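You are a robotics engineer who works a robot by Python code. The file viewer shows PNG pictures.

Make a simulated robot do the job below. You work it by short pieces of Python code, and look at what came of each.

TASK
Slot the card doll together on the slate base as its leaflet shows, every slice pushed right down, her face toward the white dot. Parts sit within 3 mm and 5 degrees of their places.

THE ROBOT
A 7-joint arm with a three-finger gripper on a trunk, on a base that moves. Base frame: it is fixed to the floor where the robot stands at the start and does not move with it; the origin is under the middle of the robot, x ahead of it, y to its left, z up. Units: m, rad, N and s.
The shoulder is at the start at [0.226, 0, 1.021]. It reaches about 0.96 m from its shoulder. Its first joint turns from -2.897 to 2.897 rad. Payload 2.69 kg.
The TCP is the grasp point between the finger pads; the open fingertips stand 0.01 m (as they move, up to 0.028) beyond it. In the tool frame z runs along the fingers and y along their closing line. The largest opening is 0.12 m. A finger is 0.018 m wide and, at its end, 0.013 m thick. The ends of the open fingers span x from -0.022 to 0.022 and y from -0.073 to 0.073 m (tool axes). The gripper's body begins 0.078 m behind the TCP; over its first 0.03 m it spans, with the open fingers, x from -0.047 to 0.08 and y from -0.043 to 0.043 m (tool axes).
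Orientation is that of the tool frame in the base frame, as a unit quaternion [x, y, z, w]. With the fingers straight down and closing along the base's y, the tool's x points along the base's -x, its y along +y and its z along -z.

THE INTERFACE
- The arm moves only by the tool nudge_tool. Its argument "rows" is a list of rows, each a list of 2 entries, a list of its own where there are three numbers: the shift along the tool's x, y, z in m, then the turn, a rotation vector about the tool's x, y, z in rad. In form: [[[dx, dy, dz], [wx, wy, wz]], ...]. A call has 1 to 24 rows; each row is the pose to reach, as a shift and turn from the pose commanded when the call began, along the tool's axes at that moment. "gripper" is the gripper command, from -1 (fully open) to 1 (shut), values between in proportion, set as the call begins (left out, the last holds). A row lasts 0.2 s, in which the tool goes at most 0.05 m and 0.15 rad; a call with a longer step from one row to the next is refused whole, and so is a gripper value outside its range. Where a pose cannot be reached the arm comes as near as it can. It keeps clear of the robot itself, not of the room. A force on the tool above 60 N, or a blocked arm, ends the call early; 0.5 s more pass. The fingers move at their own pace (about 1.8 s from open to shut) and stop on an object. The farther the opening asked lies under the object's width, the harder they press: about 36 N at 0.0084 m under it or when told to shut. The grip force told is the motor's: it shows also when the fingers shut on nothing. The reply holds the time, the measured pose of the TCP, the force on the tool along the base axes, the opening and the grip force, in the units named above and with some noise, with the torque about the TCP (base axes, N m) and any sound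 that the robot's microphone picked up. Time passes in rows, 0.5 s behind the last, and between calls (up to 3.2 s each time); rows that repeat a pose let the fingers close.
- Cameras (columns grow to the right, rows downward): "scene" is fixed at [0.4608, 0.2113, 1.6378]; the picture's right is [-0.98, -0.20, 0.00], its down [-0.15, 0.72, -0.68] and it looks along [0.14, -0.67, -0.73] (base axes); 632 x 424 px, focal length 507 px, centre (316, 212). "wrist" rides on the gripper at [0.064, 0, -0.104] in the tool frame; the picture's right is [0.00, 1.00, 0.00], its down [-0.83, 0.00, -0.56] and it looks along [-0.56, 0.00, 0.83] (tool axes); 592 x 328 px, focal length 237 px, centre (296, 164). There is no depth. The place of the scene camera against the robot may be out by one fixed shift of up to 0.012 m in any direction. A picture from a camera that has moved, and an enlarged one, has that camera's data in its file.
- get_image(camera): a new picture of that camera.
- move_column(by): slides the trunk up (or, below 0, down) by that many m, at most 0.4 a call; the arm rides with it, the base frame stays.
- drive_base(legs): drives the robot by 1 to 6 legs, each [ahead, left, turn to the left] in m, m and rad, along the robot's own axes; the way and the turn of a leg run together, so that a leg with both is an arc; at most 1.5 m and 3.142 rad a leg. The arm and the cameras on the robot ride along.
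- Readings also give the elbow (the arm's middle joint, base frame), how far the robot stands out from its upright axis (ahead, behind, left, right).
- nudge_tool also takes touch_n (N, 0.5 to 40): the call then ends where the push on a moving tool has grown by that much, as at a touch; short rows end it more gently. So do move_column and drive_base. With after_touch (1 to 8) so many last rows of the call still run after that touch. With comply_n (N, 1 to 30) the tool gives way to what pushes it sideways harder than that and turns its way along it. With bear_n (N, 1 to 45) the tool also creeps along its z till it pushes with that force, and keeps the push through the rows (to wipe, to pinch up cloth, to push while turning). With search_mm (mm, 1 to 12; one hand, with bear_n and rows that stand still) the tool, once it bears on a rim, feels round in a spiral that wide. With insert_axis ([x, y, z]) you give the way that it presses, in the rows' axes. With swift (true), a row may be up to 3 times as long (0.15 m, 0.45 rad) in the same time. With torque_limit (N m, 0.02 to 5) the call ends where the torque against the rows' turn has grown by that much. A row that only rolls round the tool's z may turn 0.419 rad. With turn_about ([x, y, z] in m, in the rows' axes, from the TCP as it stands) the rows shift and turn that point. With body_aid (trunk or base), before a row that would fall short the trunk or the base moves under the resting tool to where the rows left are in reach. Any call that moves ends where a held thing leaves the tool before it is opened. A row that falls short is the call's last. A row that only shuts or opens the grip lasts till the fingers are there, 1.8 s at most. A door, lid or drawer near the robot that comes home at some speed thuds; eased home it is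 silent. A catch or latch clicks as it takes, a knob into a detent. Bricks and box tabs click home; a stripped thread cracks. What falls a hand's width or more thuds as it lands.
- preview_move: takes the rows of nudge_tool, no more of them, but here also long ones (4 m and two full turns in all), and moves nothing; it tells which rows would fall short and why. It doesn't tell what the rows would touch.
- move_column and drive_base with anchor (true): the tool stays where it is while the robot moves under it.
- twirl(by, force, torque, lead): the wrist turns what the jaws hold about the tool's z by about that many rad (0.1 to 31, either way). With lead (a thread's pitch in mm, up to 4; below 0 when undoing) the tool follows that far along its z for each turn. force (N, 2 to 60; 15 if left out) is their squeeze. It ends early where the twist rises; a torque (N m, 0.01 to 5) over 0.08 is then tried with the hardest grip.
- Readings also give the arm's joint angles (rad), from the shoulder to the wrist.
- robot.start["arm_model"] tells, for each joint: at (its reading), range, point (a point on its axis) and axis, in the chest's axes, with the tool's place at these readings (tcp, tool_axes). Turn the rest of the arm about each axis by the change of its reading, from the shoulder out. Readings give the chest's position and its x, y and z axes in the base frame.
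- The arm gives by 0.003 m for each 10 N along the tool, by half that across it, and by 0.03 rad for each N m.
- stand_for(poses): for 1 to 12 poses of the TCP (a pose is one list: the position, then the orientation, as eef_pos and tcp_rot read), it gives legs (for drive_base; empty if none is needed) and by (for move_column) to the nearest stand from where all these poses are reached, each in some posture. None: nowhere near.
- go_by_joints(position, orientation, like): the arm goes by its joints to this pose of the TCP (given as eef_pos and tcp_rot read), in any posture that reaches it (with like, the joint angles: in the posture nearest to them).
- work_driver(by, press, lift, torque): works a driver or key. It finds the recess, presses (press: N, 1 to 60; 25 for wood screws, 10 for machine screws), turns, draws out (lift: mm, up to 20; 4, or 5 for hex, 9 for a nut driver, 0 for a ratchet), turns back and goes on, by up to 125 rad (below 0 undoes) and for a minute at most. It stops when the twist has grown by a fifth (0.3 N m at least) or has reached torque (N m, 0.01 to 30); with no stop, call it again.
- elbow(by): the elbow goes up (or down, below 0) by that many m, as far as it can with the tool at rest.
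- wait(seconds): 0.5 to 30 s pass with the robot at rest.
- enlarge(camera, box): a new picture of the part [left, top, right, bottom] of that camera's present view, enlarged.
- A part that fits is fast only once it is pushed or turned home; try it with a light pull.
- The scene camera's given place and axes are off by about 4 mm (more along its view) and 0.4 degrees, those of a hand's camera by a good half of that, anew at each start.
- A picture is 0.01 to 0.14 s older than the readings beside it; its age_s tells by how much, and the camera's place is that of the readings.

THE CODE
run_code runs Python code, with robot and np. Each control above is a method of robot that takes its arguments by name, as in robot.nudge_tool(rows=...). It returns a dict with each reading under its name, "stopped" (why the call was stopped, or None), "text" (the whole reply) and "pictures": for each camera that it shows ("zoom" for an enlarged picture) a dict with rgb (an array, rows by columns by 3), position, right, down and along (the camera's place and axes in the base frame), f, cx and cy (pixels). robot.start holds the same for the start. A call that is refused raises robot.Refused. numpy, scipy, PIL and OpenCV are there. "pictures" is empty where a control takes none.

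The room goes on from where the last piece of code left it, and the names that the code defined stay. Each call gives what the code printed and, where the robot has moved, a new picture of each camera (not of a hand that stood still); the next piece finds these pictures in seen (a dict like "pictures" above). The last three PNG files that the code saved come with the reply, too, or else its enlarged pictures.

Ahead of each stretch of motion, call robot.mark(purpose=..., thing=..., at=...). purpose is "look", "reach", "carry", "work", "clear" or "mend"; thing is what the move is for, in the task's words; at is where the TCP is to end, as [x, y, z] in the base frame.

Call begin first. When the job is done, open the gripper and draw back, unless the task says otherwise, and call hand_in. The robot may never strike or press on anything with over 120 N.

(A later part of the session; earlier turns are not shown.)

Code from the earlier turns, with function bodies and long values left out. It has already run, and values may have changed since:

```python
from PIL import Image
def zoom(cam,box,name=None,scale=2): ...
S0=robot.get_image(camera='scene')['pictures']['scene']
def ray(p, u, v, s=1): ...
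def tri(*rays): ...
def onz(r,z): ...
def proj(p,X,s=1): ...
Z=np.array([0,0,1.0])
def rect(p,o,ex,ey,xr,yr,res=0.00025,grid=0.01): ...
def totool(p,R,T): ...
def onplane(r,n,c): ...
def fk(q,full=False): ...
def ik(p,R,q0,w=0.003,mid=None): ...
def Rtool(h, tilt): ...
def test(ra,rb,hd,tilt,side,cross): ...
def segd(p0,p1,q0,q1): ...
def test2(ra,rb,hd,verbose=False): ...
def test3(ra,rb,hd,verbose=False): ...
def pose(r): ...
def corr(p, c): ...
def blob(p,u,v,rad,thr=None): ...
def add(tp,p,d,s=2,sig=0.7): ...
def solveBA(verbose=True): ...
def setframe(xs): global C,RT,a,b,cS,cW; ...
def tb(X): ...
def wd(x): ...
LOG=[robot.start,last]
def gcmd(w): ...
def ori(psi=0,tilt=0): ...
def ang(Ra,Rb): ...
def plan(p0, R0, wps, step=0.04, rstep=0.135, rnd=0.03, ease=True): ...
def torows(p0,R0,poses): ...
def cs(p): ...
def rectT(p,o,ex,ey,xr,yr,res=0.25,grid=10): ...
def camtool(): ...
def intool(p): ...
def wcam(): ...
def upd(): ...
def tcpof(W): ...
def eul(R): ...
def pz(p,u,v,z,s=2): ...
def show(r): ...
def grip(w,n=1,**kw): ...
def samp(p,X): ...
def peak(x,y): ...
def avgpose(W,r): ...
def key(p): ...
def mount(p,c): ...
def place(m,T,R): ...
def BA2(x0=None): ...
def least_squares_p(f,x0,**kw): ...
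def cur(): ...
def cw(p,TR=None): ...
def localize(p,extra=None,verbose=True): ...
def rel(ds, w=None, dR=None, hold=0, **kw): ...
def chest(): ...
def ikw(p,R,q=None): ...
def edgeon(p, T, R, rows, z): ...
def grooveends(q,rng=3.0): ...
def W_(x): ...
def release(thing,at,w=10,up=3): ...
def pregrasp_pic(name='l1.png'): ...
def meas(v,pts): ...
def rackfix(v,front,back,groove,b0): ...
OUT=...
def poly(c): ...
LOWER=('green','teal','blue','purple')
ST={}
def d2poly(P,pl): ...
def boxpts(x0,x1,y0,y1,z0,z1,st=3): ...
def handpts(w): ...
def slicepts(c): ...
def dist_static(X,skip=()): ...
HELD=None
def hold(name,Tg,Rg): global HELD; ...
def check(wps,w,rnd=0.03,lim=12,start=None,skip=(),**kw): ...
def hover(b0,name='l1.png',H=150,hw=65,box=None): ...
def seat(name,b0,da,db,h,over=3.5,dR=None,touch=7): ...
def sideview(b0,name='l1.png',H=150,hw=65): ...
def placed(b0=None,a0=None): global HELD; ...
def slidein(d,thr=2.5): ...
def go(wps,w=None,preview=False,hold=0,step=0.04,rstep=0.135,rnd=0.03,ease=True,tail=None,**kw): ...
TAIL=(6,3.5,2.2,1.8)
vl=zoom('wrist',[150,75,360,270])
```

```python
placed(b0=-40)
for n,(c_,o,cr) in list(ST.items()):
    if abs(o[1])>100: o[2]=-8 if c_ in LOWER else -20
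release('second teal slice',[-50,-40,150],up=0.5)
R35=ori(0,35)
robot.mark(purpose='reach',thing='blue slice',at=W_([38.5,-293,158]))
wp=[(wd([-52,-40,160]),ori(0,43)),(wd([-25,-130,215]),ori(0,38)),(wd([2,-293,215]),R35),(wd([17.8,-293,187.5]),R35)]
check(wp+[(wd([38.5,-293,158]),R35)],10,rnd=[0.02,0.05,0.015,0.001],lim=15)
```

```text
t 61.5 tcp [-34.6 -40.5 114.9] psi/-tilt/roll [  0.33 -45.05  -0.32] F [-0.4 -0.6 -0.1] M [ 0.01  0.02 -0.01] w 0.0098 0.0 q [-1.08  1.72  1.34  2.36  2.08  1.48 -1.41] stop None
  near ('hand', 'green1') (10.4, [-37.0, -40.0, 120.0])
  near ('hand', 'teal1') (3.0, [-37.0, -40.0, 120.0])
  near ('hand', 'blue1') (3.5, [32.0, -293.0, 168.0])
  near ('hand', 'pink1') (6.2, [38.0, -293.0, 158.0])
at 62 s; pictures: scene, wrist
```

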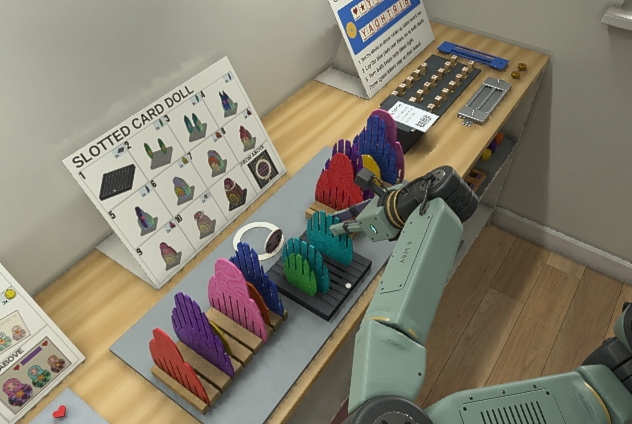

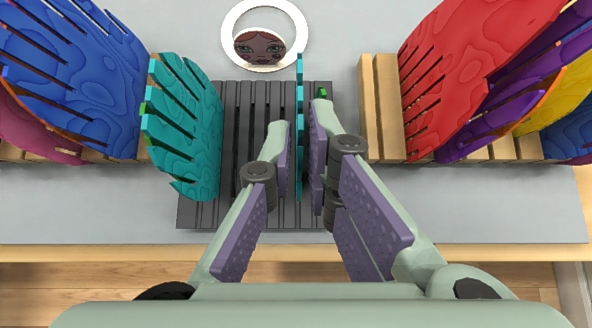

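```python
r=go(wp,rnd=[0.02,0.05,0.015],w=13.5)
vp=pregrasp_pic()
```

```text
t 63.9 tcp [  18.7 -293.6  186.4] psi/-tilt/roll [  0.01 -35.2    0.26] F [-0.1  0.3  0.4] M [ 0.02  0.01 -0.01] w 0.0127 0.1 q [-0.27  1.94  1.44  1.6   1.8   1.61 -1.42] stop None
at 64 s; pictures: scene, wrist, l1.png
```

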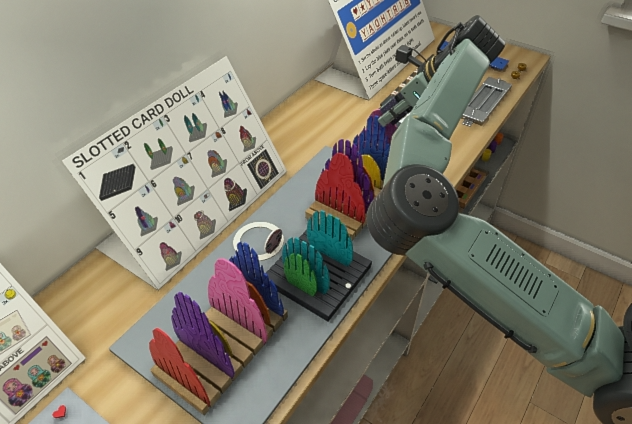

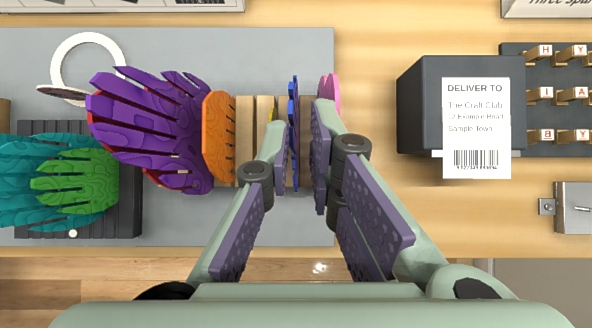

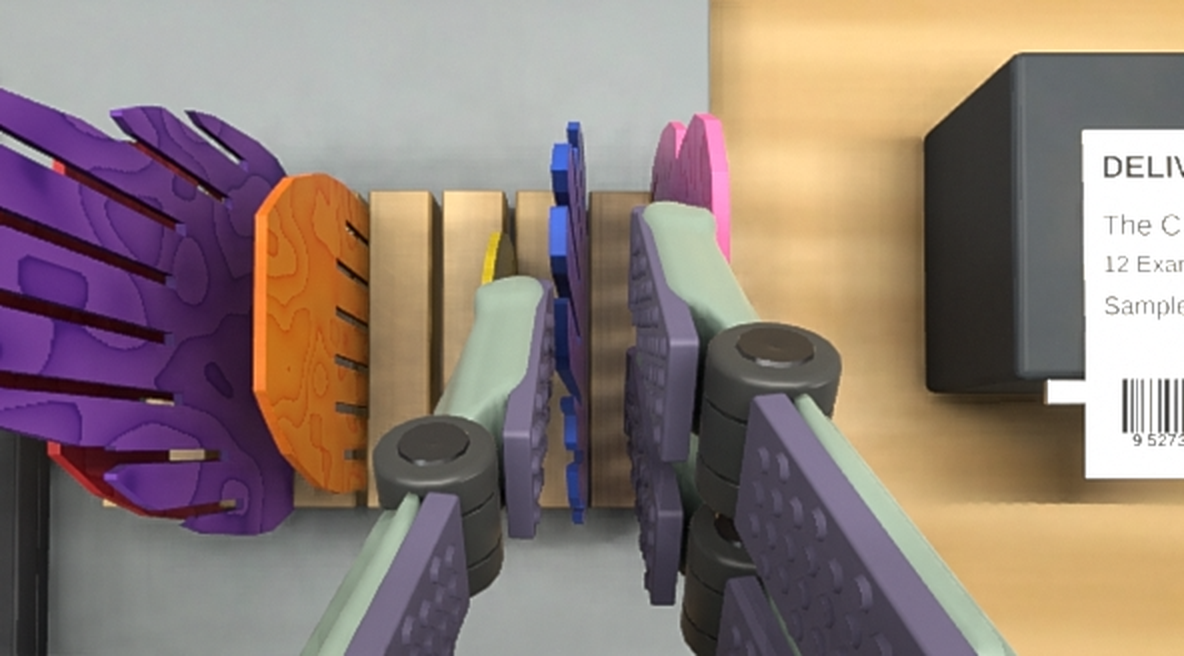

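```python
meas(vp,[(558,225,163),(560,160,158),(584,500,1.2),(584,193,1.2),(712,135,158)])
T,R=cur(); print(tb(T))
```

```text
(558, 225) [  52.72 -287.69  163.  ]
(560, 160) [  66.31 -287.9   158.  ]
(584, 500) [  -7.38 -293.18    1.2 ]
(584, 193) [ 109.07 -293.06    1.2 ]
(712, 135) [  71.04 -316.33  158.  ]
[  18.6962 -293.6007  186.4202]
at 64 s; pictures: none, as the robot has not moved
```

```python
def slidein2(d,lean,thr=2.5):
    # d: shift to the upright grasp; lean: lateral offset while entering
    d=np.array(d,float); L=np.array([0,lean,0.]); dl=np.array([0,d[1],0]); dd=d-dl
    r=rel([list(dl+L+dd*0.1),list(dl+L+dd*0.45),list(dl+L+dd*0.82),list(dl+L+dd)])
    if abs(np.array(r['force'])).max()<thr:
        r=rel([list(-L*0.6),list(-L)],w=0,hold=1)
    else: print('FORCE')
    return pregrasp_pic('l2.png')
vg=slidein2([19.8,0.5,-28.4],3.7)
```

```text
t 65.1 tcp [  37.2 -288.5  157.3] psi/-tilt/roll [  0.06 -35.19   0.21] F [-0.2 -0.1 -0.6] M [0.01 0.04 0.01] w 0.0127 0.0 q [-0.28  1.9   1.48  1.59  1.84  1.56 -1.41] stop None
t 66.1 tcp [  36.6 -293.   157.5] psi/-tilt/roll [  0.05 -35.18   0.19] F [-0.2  0.3  0.5] M [-0.01  0.04 -0.04] w 0.0032 32.8 q [-0.27  1.9   1.48  1.58  1.85  1.56 -1.41] stop None
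at 66 s; pictures: scene, wrist, l2.png
```

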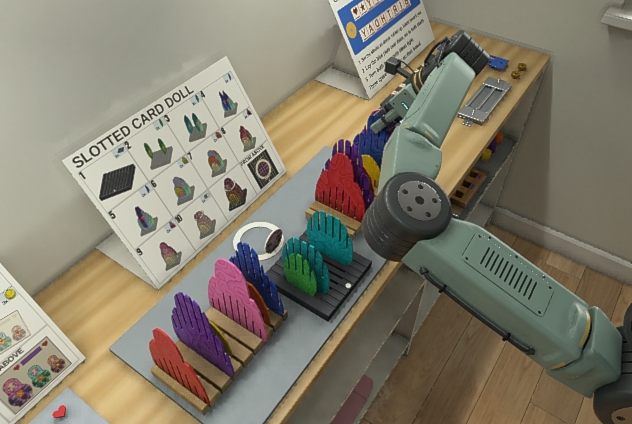

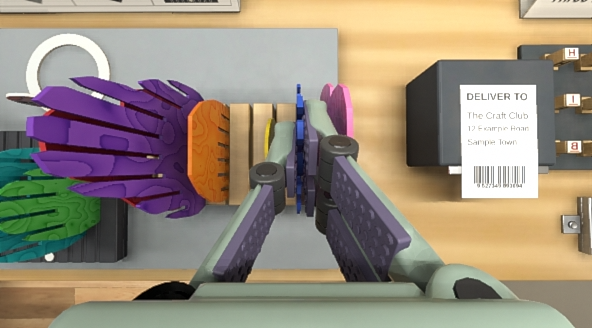

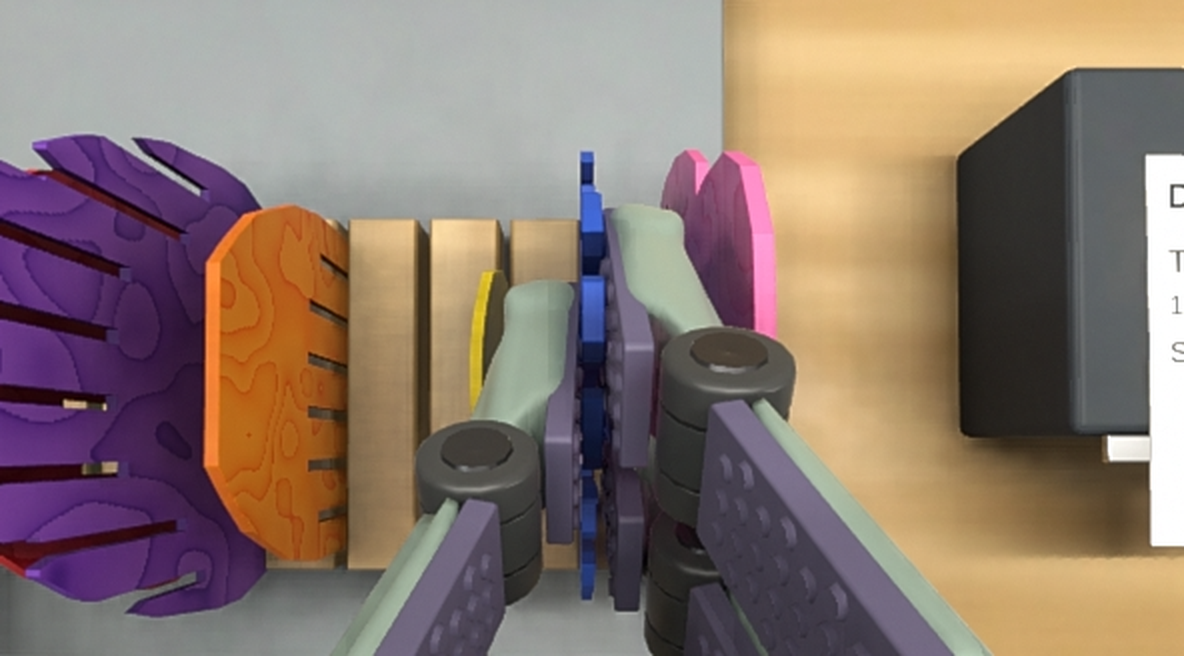

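```python
Tg,Rg=rackfix(vg,(380,568.5),(540,219.5),(586,400),-293)
g=tb(Tg); off=g-[50,g[1],-20]; print(off)
hold('blue1',Tg,Rg)
wp=[(wd([g[0]-14,g[1],368]),R35),(wd([off[0],-150,374]),R35),(wd([off[0],-24,345]),R35),(wd([off[0],-24,off[2]+4]),R35)]
rn=[0.06,0.04,0.02]
check(wp+[(wd([off[0],-24,off[2]-12]),R35)],3,rnd=rn+[0.001])
go(wp,preview=True,rnd=rn,tail=TAIL)
```

```text
rackfix [1.09 0.2  0.02] [  37.68 -292.76  157.54]
[-12.3159   0.     177.5372]
  near ('hand', 'pink1') (11.7, [36.0, -293.0, 163.0])
21 every row is in reach
at 66 s; pictures: scene, wrist
```

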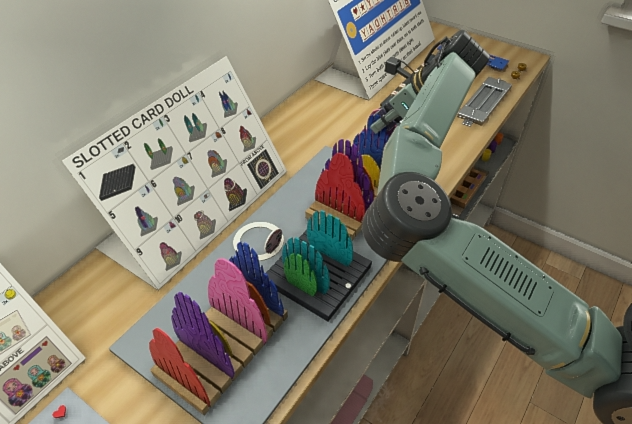

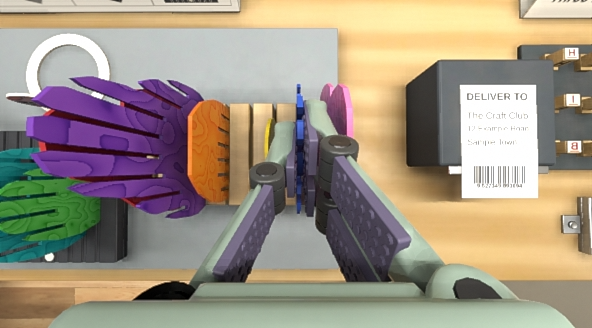

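```python
robot.mark(purpose='carry',thing='blue slice',at=W_([off[0],-24,off[2]-12]))
r=go(wp,rnd=rn,tail=TAIL)
def hover(b0,name='l1.png',H=150,hw=70,box=None):
    cur(); vl=zoom('wrist',box or [200,90,400,260]); Tl,Rl=localize(vl)
    Rt=RT.T@Rl; P=HELD[1]@Rt.T+tb(Tl); bot=P[P[:,2]<P[:,2].min()+1.8]
    print('bottom edge ends',bot[bot[:,0].argmin()].round(2),bot[bot[:,0].argmax()].round(2),'mid a',((bot[:,0].min()+bot[:,0].max())/2).round(2))
    pf=proj(cw(wcam(),(Tl,Rl)),wd([[-68,b0,0],[68,b0,0]]))
    vz1=zoom('wrist',[250,int(pf[1,1]-27),349,int(pf[1,1]+28)]); vz2=zoom('wrist',[250,int(pf[0,1]-27),349,int(pf[0,1]+28)])
    q=cw(vz1,(Tl,Rl)); print('cam',tb(q['position']).round(2))
    i1=rectT(q,[0,0,-1.2],[0,-1,0],[1,0,0],(-b0-20,-b0+20),(55,95),0.08,2)
    i2=rectT(cw(vz2,(Tl,Rl)),[0,0,-1.2],[0,-1,0],[1,0,0],(-b0-20,-b0+20),(-88,-48),0.08,2)
    i1=np.vstack([i1[:500,:500],i2[:500,:500]])
    X=wd([[aa,b0,zz] for aa in(-hw,hw) for zz in(-10,H)]); uv=proj(cs(S0),X)
    s=zoom('scene',[int(uv[:,0].min()-3),int(uv[:,1].min()-3),int(uv[:,0].max()+3),int(uv[:,1].max()+3)])
    i0=rectT(cs(s),[0,b0+1.5,0],[1,0,0],[0,0,1],(-hw,hw),(-15,H),(H+15)/1000,5)
    h=min(i0.shape[0],i1.shape[0])
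    Image.fromarray(np.hstack([i0[:h],i1[:h]])).save(name)
    return Tl,Rl
Tl,Rl=hover(-24)
```

```text
t 70.6 tcp [-11.  -24.2 182. ] psi/-tilt/roll [  0.03 -34.87   0.05] F [ 0.3 -1.  -1.2] M [ 0.03 -0.01  0.02] w 0.0032 33.0 q [-1.    1.72  1.14  2.09  1.79  1.64 -1.16] stop None
loc n 3 rms 0.89 tcp [ -9.65 -24.65 182.26] [  0.03 -34.91   0.03] shift [ 1.34 -0.49  0.21]
bottom edge ends [-45.85 -24.6    4.89] [ 49.55 -24.52   4.45] mid a 1.85
cam [-15.02 -22.39 305.63]
at 71 s; pictures: scene, wrist, l1.png
```

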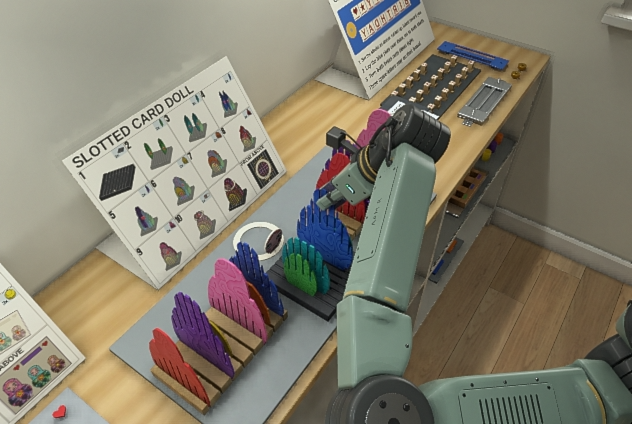

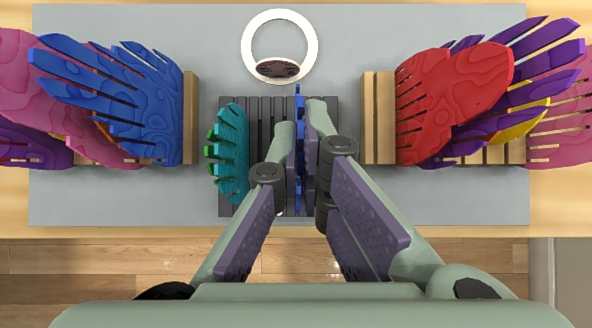

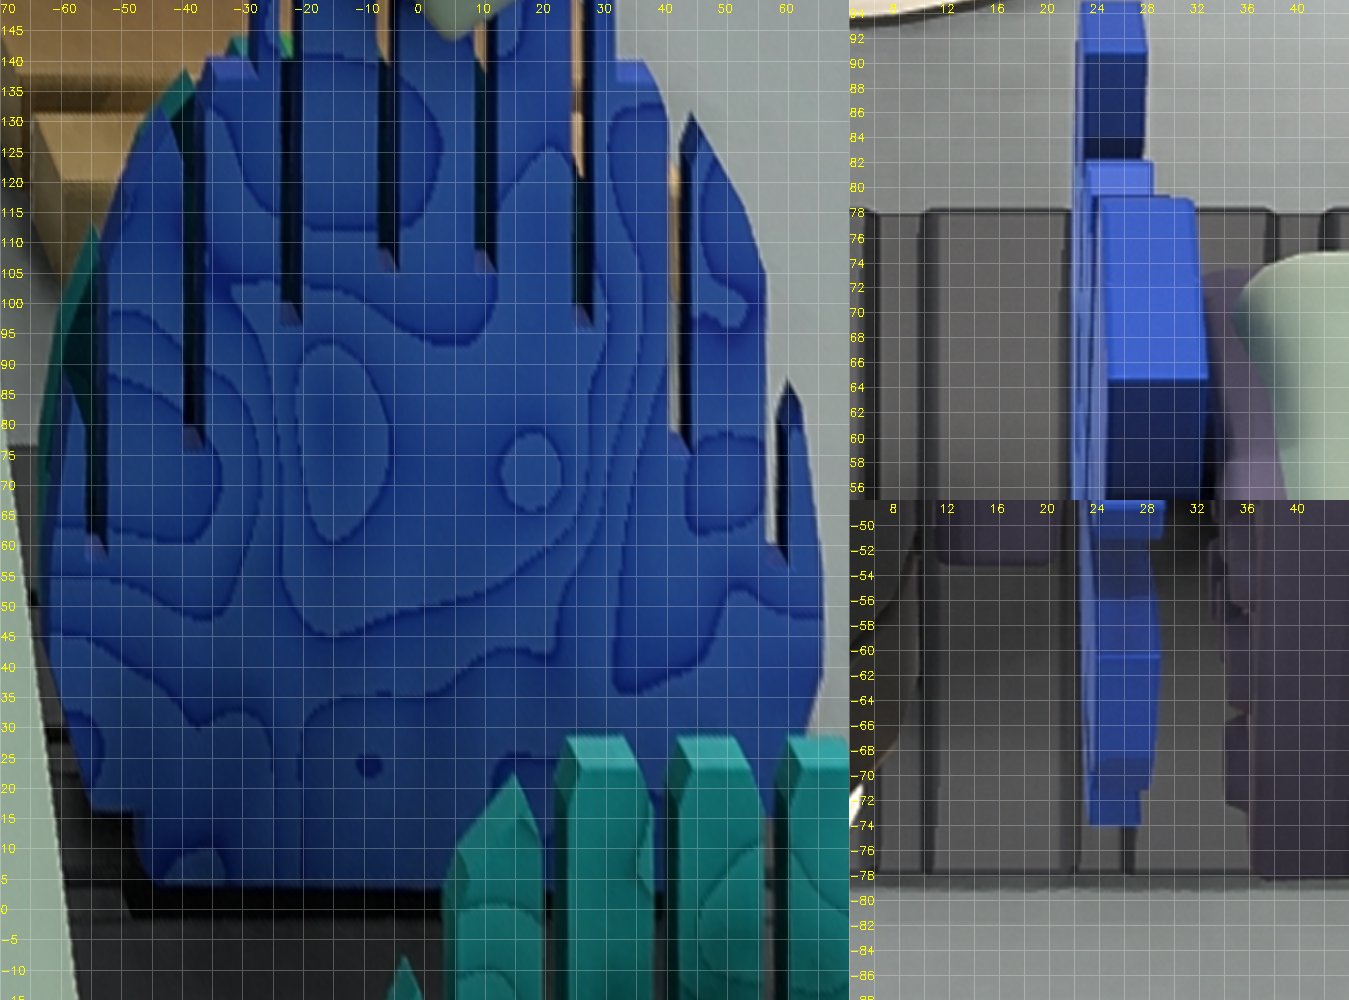

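```python
robot.mark(purpose='work',thing='blue slice',at=W_([-12,-24,165.5]))
r=rel([[-2.2,0.15,-1.0],[-2.2,0.15,-2.2],[-2.2,0.15,-3.2]])
Tl,Rl=hover(-24)
```

```text
t 71.5 tcp [-13.2 -24.7 179.2] psi/-tilt/roll [  0.1  -34.94   0.02] F [-0.6 -0.3 -0.1] M [-0.02 -0.03  0.04] w 0.0032 32.8 q [-1.01  1.72  1.14  2.1   1.79  1.64 -1.16] stop None
loc n 3 rms 0.63 tcp [-12.38 -24.1  179.33] [  0.09 -34.97   0.05] shift [0.8  0.62 0.18]
bottom edge ends [-48.4  -24.04   1.92] [ 47.   -23.85   1.58] mid a -0.7
cam [-17.89 -21.88 302.69]
at 72 s; pictures: scene, wrist, l1.png
```

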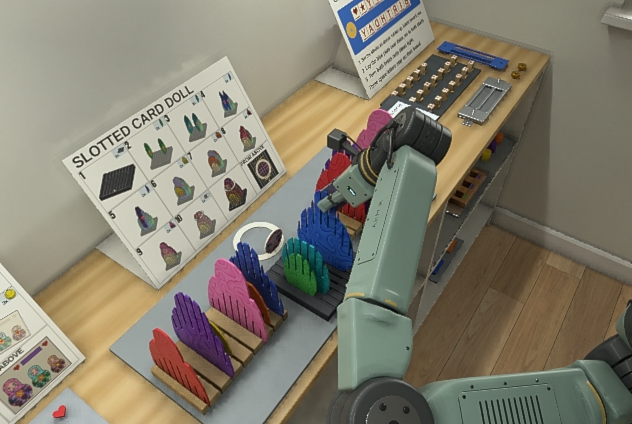

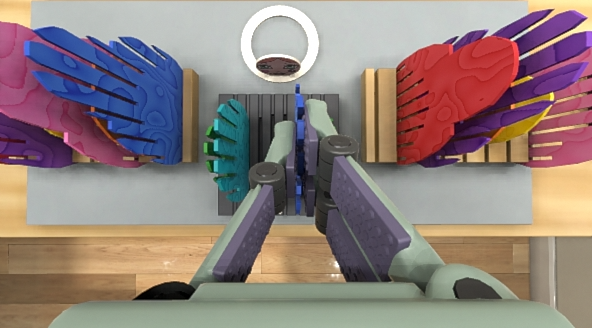

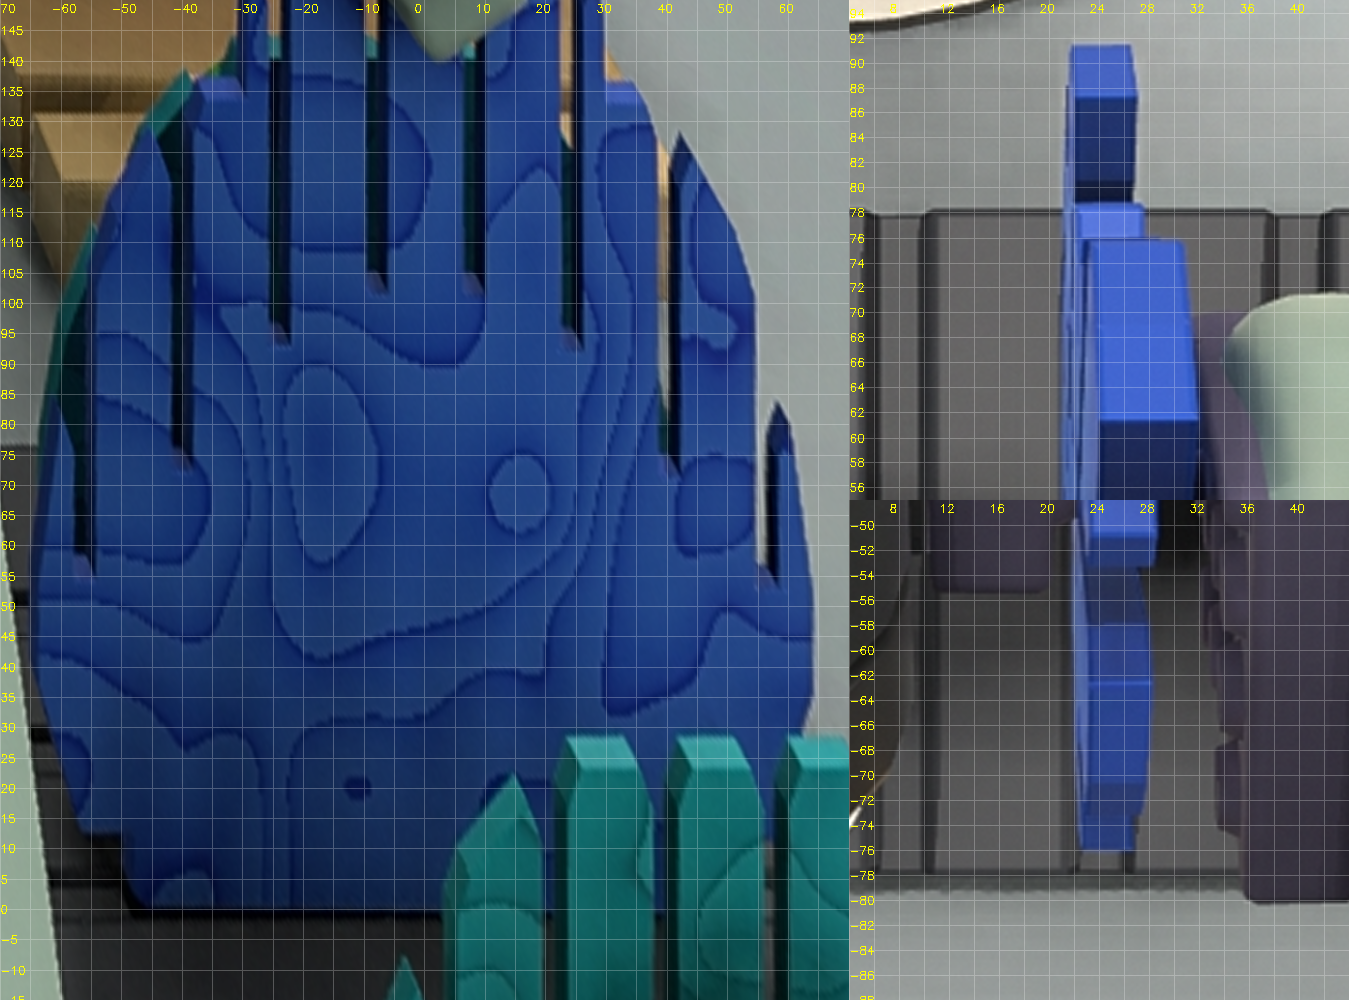

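```python
r=rel([[0.2,-0.75,-0.5]])
Tl,Rl=hover(-24)
```

```text
t 72.0 tcp [-13.1 -25.1 179.2] psi/-tilt/roll [ -0.04 -34.88   0.04] F [ 0.1  0.  -0.7] M [-0.    0.03  0.  ] w 0.0032 32.9 q [-1.01  1.72  1.14  2.1   1.79  1.64 -1.16] stop None
loc n 3 rms 0.79 tcp [-11.82 -25.03 179.45] [ -0.05 -34.92   0.04] shift [1.29 0.08 0.2 ]
bottom edge ends [-47.99 -24.9    2.07] [ 47.41 -24.95   1.65] mid a -0.29
cam [-17.21 -22.77 302.82]
at 72 s; pictures: scene, wrist, l1.png
```

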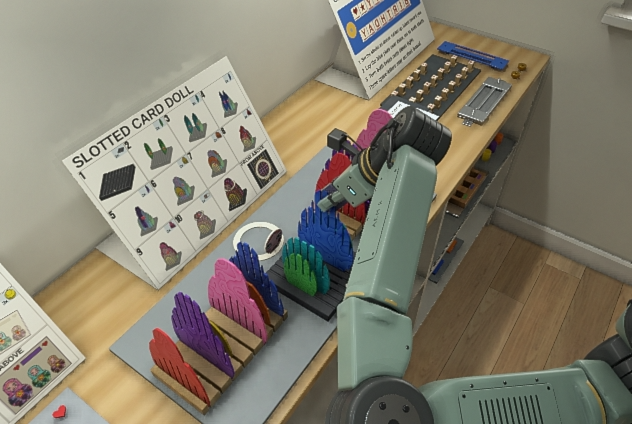

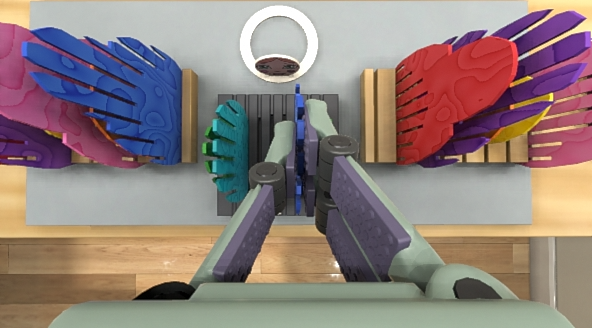

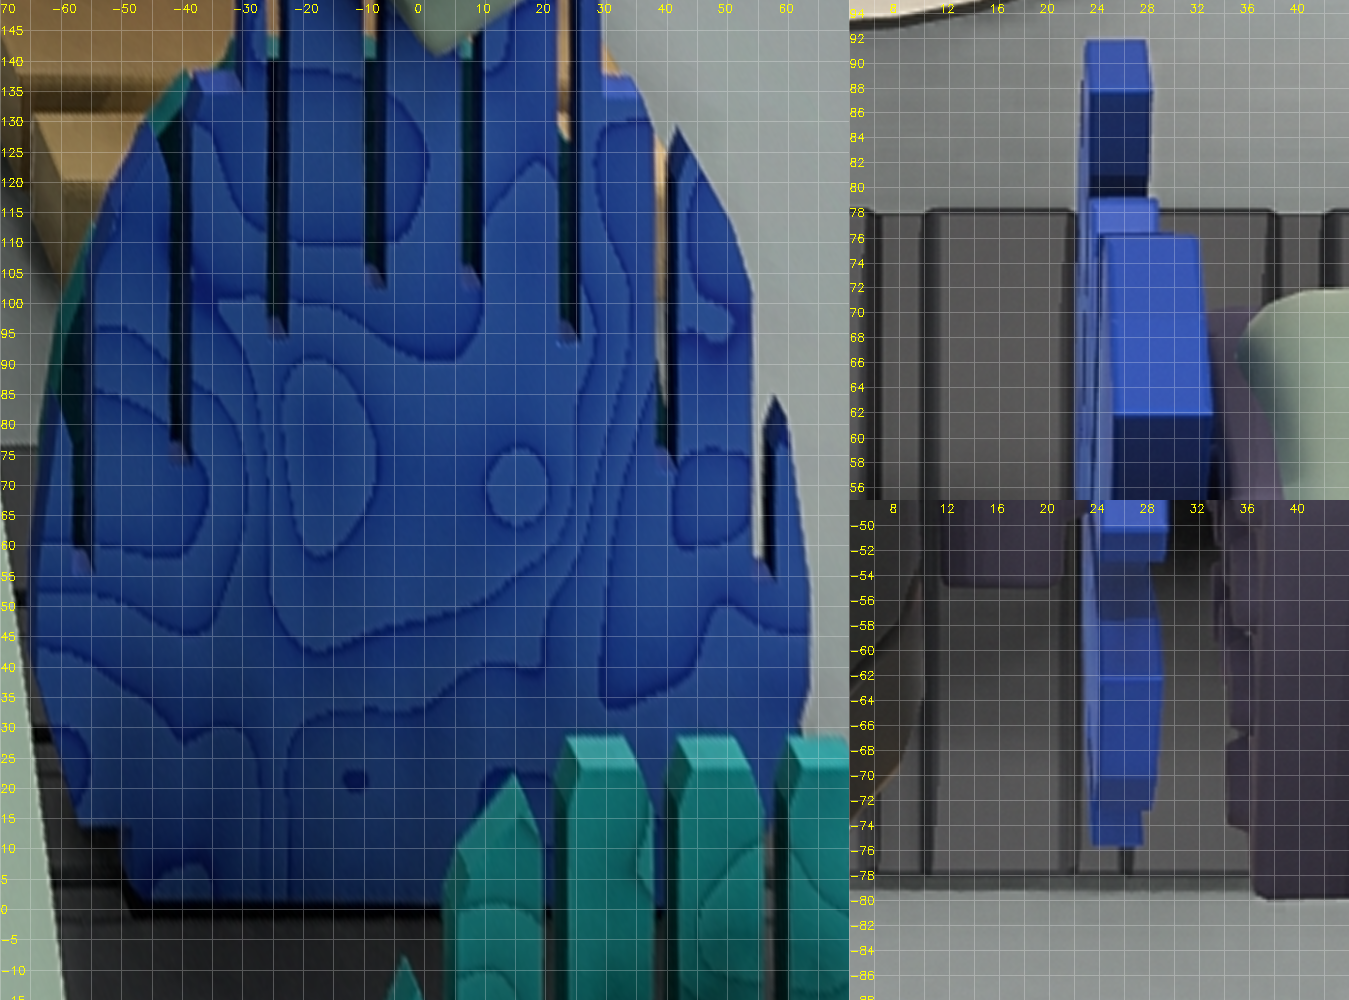

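```python
def sink(h,da=0,db=0,touch=7,over=4):
    zs=list(np.arange(1.3,h+2.5,1.5))+list(np.arange(h+4,h+12+over-1,2.5))+[h+12+over]
    return rel([[da,db,-z] for z in zs],touch_n=touch)
r=sink(1.5)
cur(); vl=zoom('wrist',[200,90,400,260]); Tl,Rl=localize(vl)
sideview(-24,H=185,hw=70)
```

```text
t 73.4 tcp [-11.7 -24.8 177.7] psi/-tilt/roll [  0.02 -34.98   0.1 ] F [-0.4 -0.3  1.5] M [ 0.04 -0.01  0.04] w 0.0032 33.3 q [-1.01  1.72  1.14  2.1   1.8   1.64 -1.16] stop stopped in row 4: the force on the tool changed by as much as was asked; the commanded pose now lies on the row's line, as far along as the tool got
    ["stopped in row 4: the force on the tool changed by as much as was asked; the commanded pose now lies on the row's line, as far along as the tool got"]
loc n 3 rms 0.41 tcp [-11.62 -24.15 177.81] [  0.01 -34.98   0.13] shift [0.03 0.63 0.1 ]
at 73 s; pictures: scene, wrist, l1.png
```

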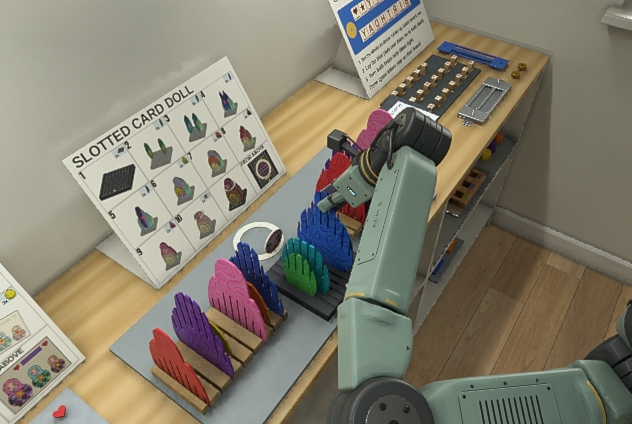

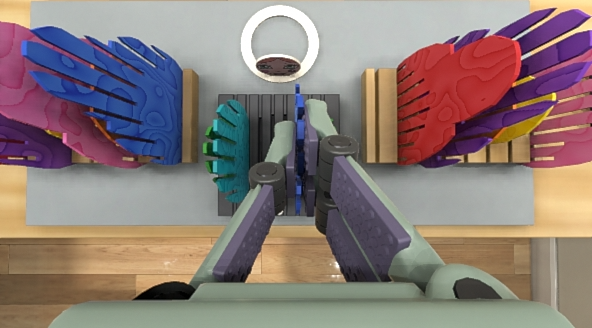

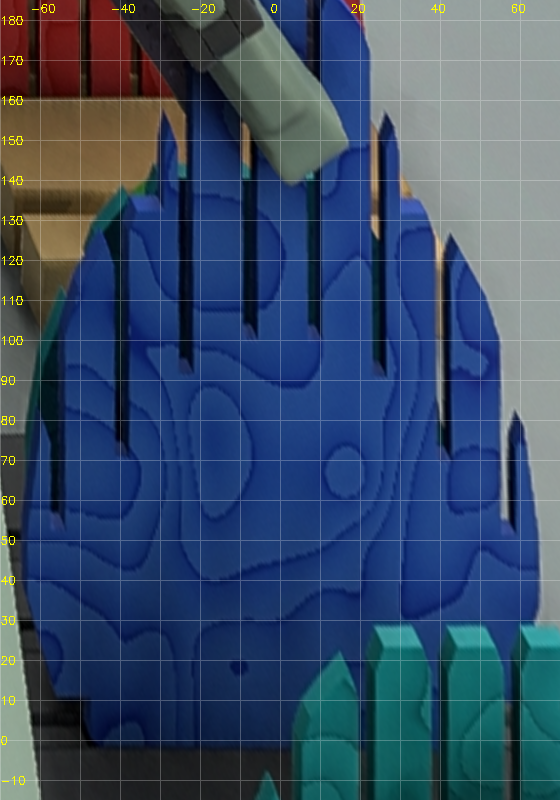

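```python
Tl,Rl=hover(-24)
for r_ in LOG[-5:]: print(r_['joint angles'],r_['chest position'],r_['robot x, y, heading'],r_['elbow'])
```

```text
loc n 3 rms 0.41 tcp [-11.62 -24.15 177.81] [  0.01 -34.98   0.13] shift [0.03 0.63 0.1 ]
bottom edge ends [-47.6  -23.87   0.39] [ 47.8  -23.72   0.07] mid a 0.1
cam [-17.15 -22.06 301.17]
[-0.272, 1.901, 1.482, 1.581, 1.847, 1.559, -1.41] [0.0347, -0.0991, 1.0209] [-0.0783, -0.0381, -0.492] [0.4448, -0.2553, 1.14]
[-1.005, 1.721, 1.138, 2.089, 1.792, 1.639, -1.155] [0.0337, -0.0989, 1.0232] [-0.0783, -0.0381, -0.492] [0.4457, 0.0014, 1.0898]
[-1.011, 1.717, 1.14, 2.101, 1.794, 1.639, -1.161] [0.0336, -0.0989, 1.0232] [-0.0783, -0.0381, -0.492] [0.4427, -0.0004, 1.0904]
[-1.007, 1.717, 1.141, 2.1, 1.794, 1.639, -1.162] [0.0337, -0.0989, 1.0232] [-0.0783, -0.0381, -0.492] [0.4454, -0.0004, 1.0883]
[-1.011, 1.717, 1.143, 2.101, 1.798, 1.637, -1.162] [0.0336, -0.0989, 1.0231] [-0.0783, -0.0381, -0.492] [0.4444, 0.001, 1.0886]
at 73 s; pictures: l1.png
```

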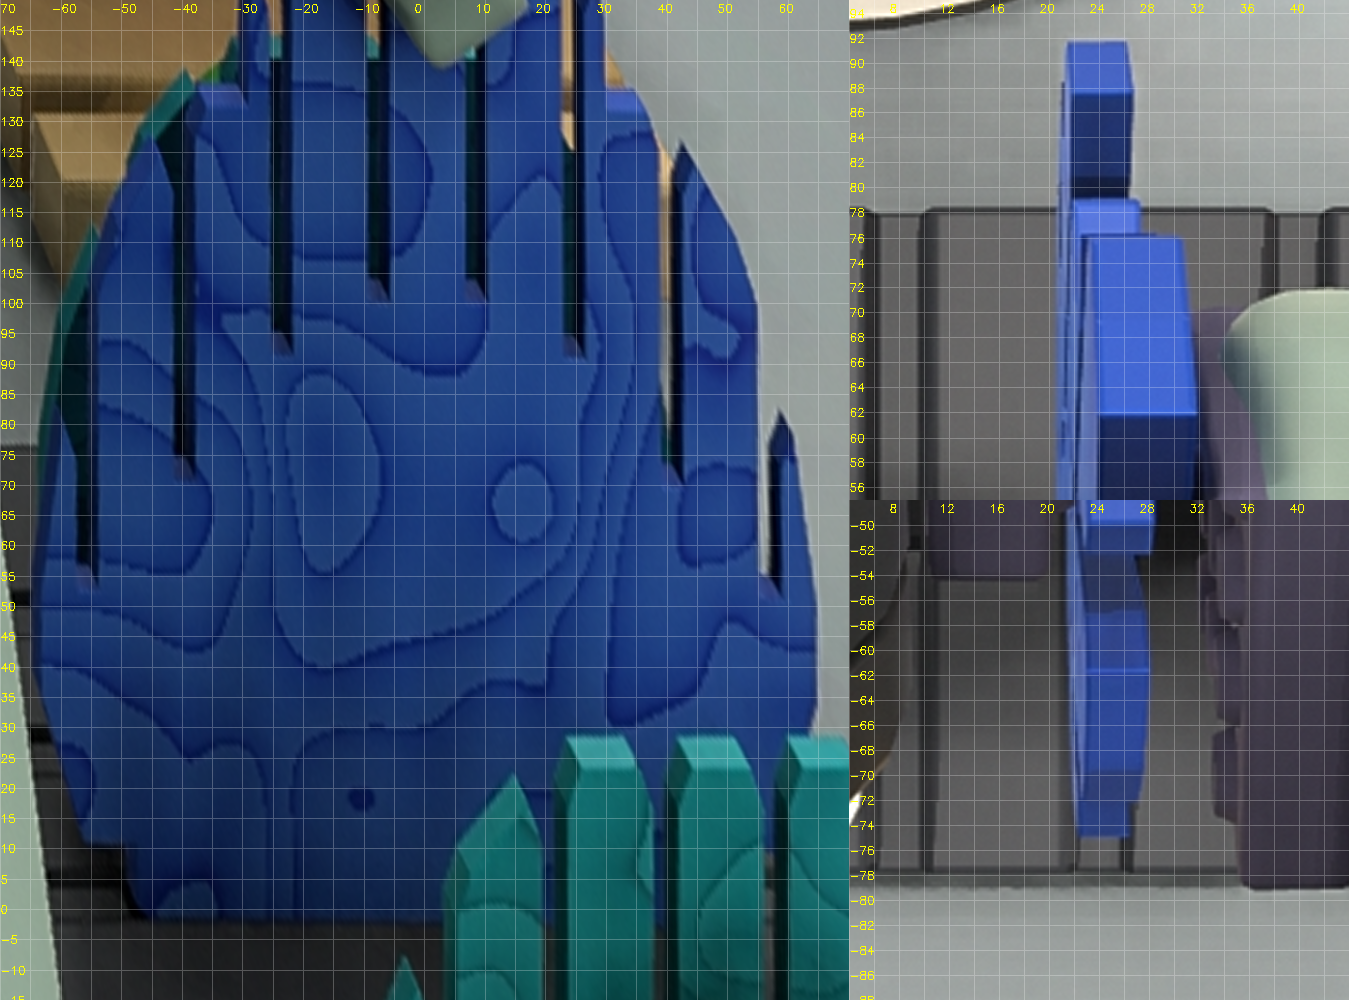

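```python
robot.mark(purpose='mend',thing='blue slice',at=W_([-11.8,-24.6,165.8]))
r=rel([[0,-0.8,0.2],[0,-1.5,-0.2],[0,-2.0,-0.8],[0,-2.0,-1.8],[0,-1.6,-3.2],[0,-1.2,-5.5],[0,-1.0,-8],[0,-0.8,-10.5],[0,-0.8,-13],[0,-0.8,-15],[0,-0.8,-16.5]],touch_n=7)
cur(); vl=zoom('wrist',[200,90,400,260]); Tl,Rl=localize(vl)
sideview(-24,H=185,hw=70)
```

```text
t 75.1 tcp [-12.9 -26.3 177.4] psi/-tilt/roll [ -0.05 -34.91   0.1 ] F [-0.3  1.1  0.5] M [ 0.06  0.04 -0.01] w 0.0032 33.0 q [-1.    1.72  1.14  2.1   1.8   1.64 -1.17] stop stopped in row 6: the force on the tool changed by as much as was asked; the commanded pose now lies on the row's line, as far along as the tool got
    ["stopped in row 6: the force on the tool changed by as much as was asked; the commanded pose now lies on the row's line, as far along as the tool got"]
loc n 3 rms 0.47 tcp [-12.22 -26.57 177.5 ] [ -0.05 -34.94   0.09] shift [ 0.68 -0.28  0.15]
at 75 s; pictures: scene, wrist, l1.png
```

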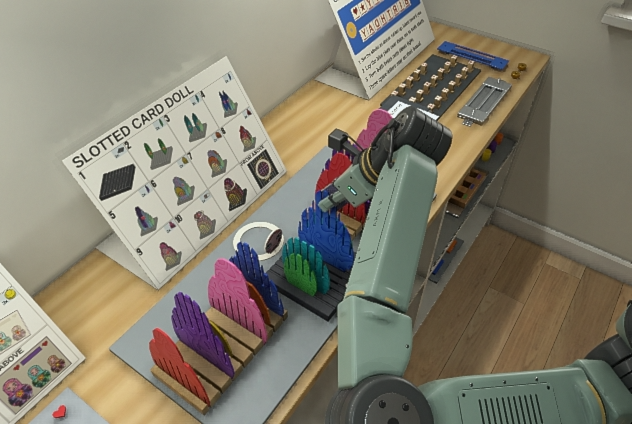

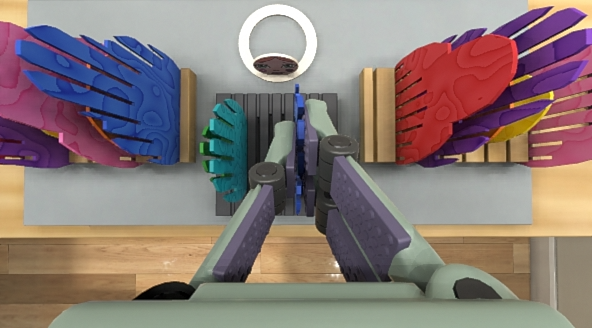

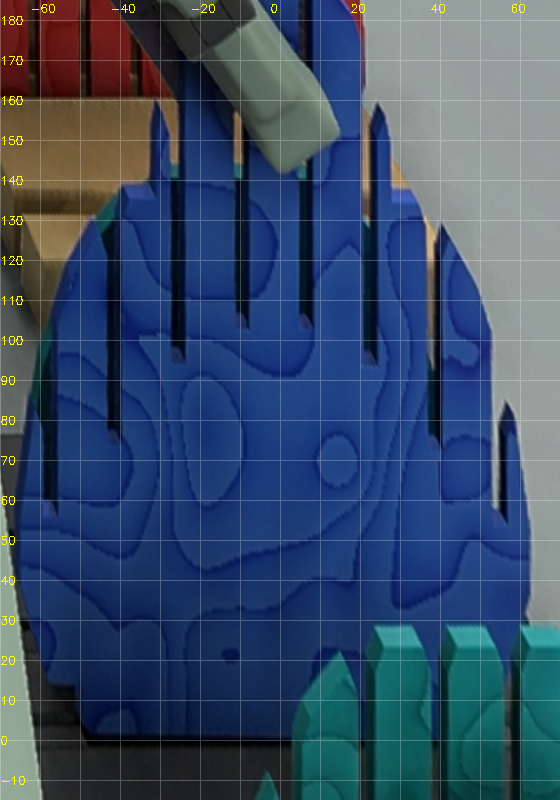

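```python
def down_axis():
    T,R=cur(); return [float(x) for x in R.T@(-Z)]
r=rel([[0,y,0] for y in (0,0.3,0.7,1.1,1.5,1.9,2.3,2.6,2.6,2.4,2.2,2.2,2.2)],bear_n=2.5,insert_axis=down_axis())
cur(); vl=zoom('wrist',[200,90,400,260]); Tl,Rl=localize(vl)
sideview(-24,H=185,hw=70)
```

```text
t 78.0 tcp [-12.  -24.  167.3] psi/-tilt/roll [  0.   -34.96  -0.04] F [ 0.5  0.2 -0.5] M [ 0.01 -0.01 -0.04] w 0.0032 32.9 q [-1.02  1.7   1.16  2.12  1.81  1.62 -1.17] stop None
    ['mean force: [0.04, -0.59, -0.27]']
loc n 3 rms 0.58 tcp [-11.36 -23.98 167.58] [ -0.   -34.99  -0.04] shift [0.61 0.02 0.27]
at 78 s; pictures: scene, wrist, l1.png
```

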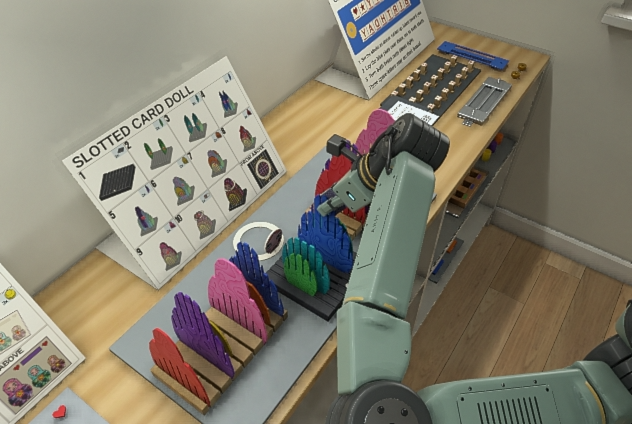

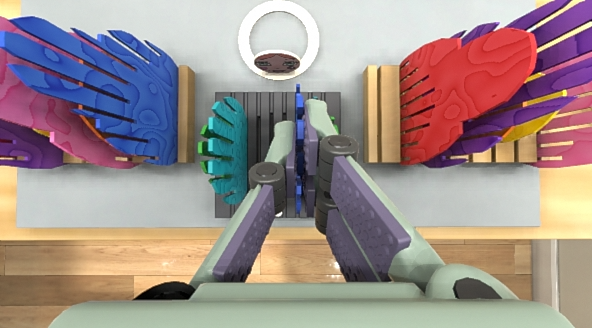

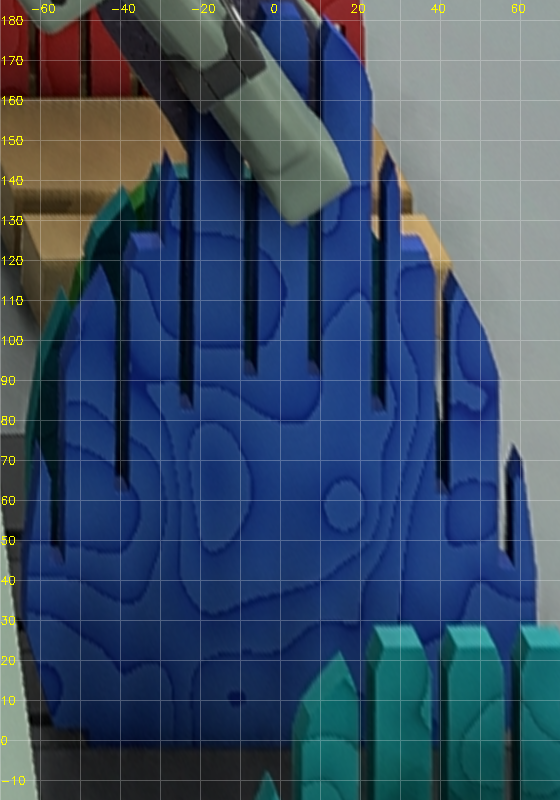

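```python
robot.mark(purpose='work',thing='blue slice',at=W_([-11.6,-24,165.5]))
r=rel([[-0.3,-0.2,-z] for z in (1.8,3.6,5.2)])
cur(); vl=zoom('wrist',[200,90,400,260]); Tl,Rl=localize(vl)
sideview(-24,H=185,hw=70)
```

```text
t 78.7 tcp [-12.8 -25.4 165.4] psi/-tilt/roll [  0.07 -35.12  -0.07] F [ 1.1 -0.4  6.5] M [-0.01 -0.01  0.  ] w 0.0032 33.4 q [-1.02  1.7   1.17  2.12  1.82  1.62 -1.18] stop None
loc n 3 rms 0.74 tcp [-12.25 -24.45 165.62] [  0.05 -35.14  -0.03] shift [0.58 0.94 0.21]
at 79 s; pictures: scene, wrist, l1.png
```

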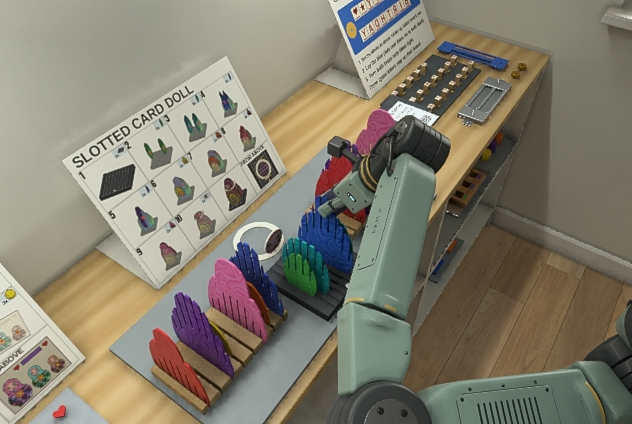

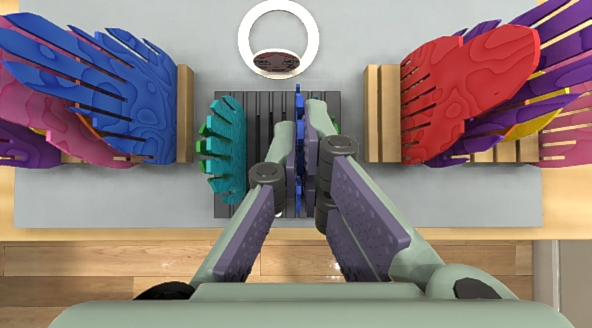

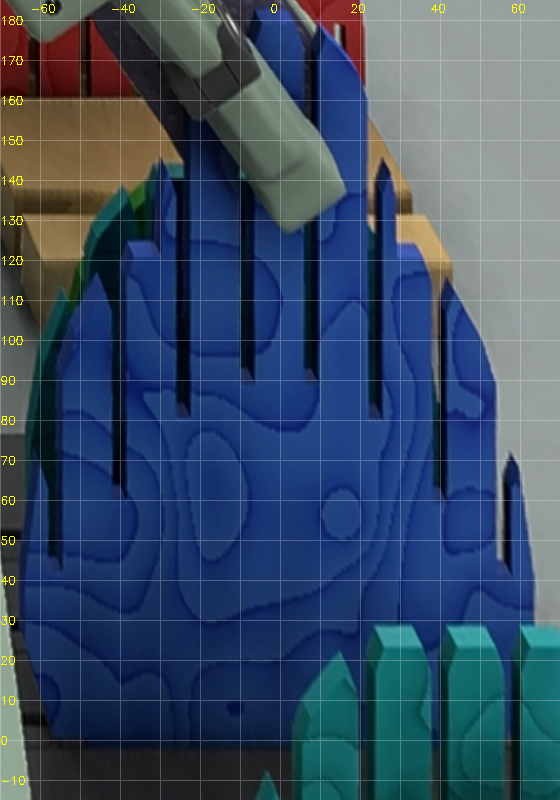

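```python
OUT['blue']=[(47.7,-12),(48,0),(56,0),(63,24),(63,48),(59,68),(54,90),(44,110),(37,119.5),(30,119.5),(29,142),(23,161),(12,175),(4,179)]
OUT['purple']=[(51.7,-12),(52,0),(61,0),(67,24),(67,50),(60,81),(54,97),(44,115),(38,119.5),(37,142),(28,168),(20,178),(6,186)]
for c_,l_ in (('red','blue'),('pink','purple')): OUT[c_]=[(OUT[l_][2][0],0)]+OUT[l_][3:]
placed(b0=-24)
release('blue slice',[-32,-24,200],up=2.5,w=13.5)
robot.mark(purpose='reach',thing='second blue slice',at=W_([38.5,125,163]))
wp=[(wd([-34,-24,214]),R35),(wd([-2,125,222]),R35),(wd([17,125,196]),R35)]
rn=[0.015,0.02]
check(wp+[(wd([38.5,125,163]),R35)],13,rnd=rn+[0.001],lim=15)
```

```text
t 79.4 tcp [-13.1 -24.4 164.2] psi/-tilt/roll [  0.31 -34.74  -0.49] F [-0.9 -1.6 -0.2] M [-0.   -0.02 -0.03] w 0.0129 0.2 q [-1.02  1.7   1.17  2.12  1.82  1.62 -1.17] stop None
  near ('hand', 'blue1') (4.5, [-15.0, -24.0, 170.0])
  near ('hand', 'blue2') (5.0, [32.0, 125.0, 173.0])
at 79 s; pictures: scene, wrist
```

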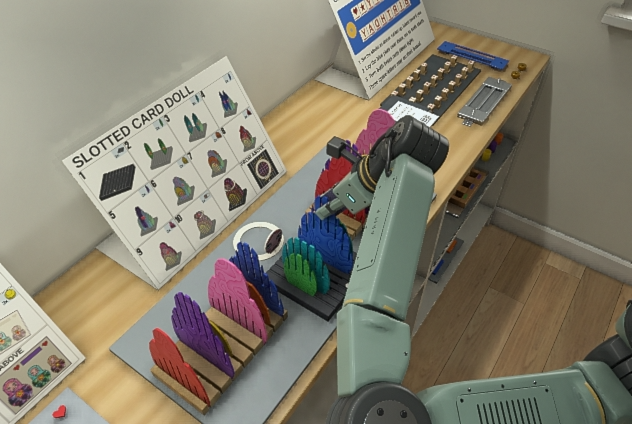

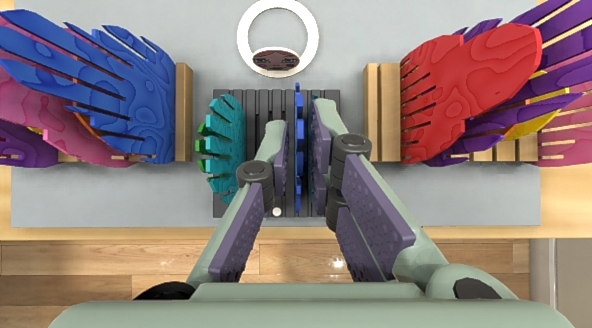

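```python
r=go(wp,rnd=rn)
vp=pregrasp_pic()
sideview(-24,'l2.png',H=200,hw=70)
Wb=wcam()
ims=[rectT(cw(zoom('wrist',[0,40,260,250])),[50,263.5,0],[1,0,0],[0,0,1],(-75,75),(-10,200),0.28,10)]
Image.fromarray(np.hstack(ims)).save('l3.png')
```

```text
t 81.3 tcp [ 18.7 123.8 196.4] psi/-tilt/roll [ -0.33 -34.86   0.42] F [-0.3  0.7 -0.2] M [-0.02  0.    0.03] w 0.0129 0.0 q [-1.25  1.62  1.06  1.96  1.77  1.59 -0.76] stop None
at 81 s; pictures: scene, wrist, l1.png, l2.png, l3.png
```

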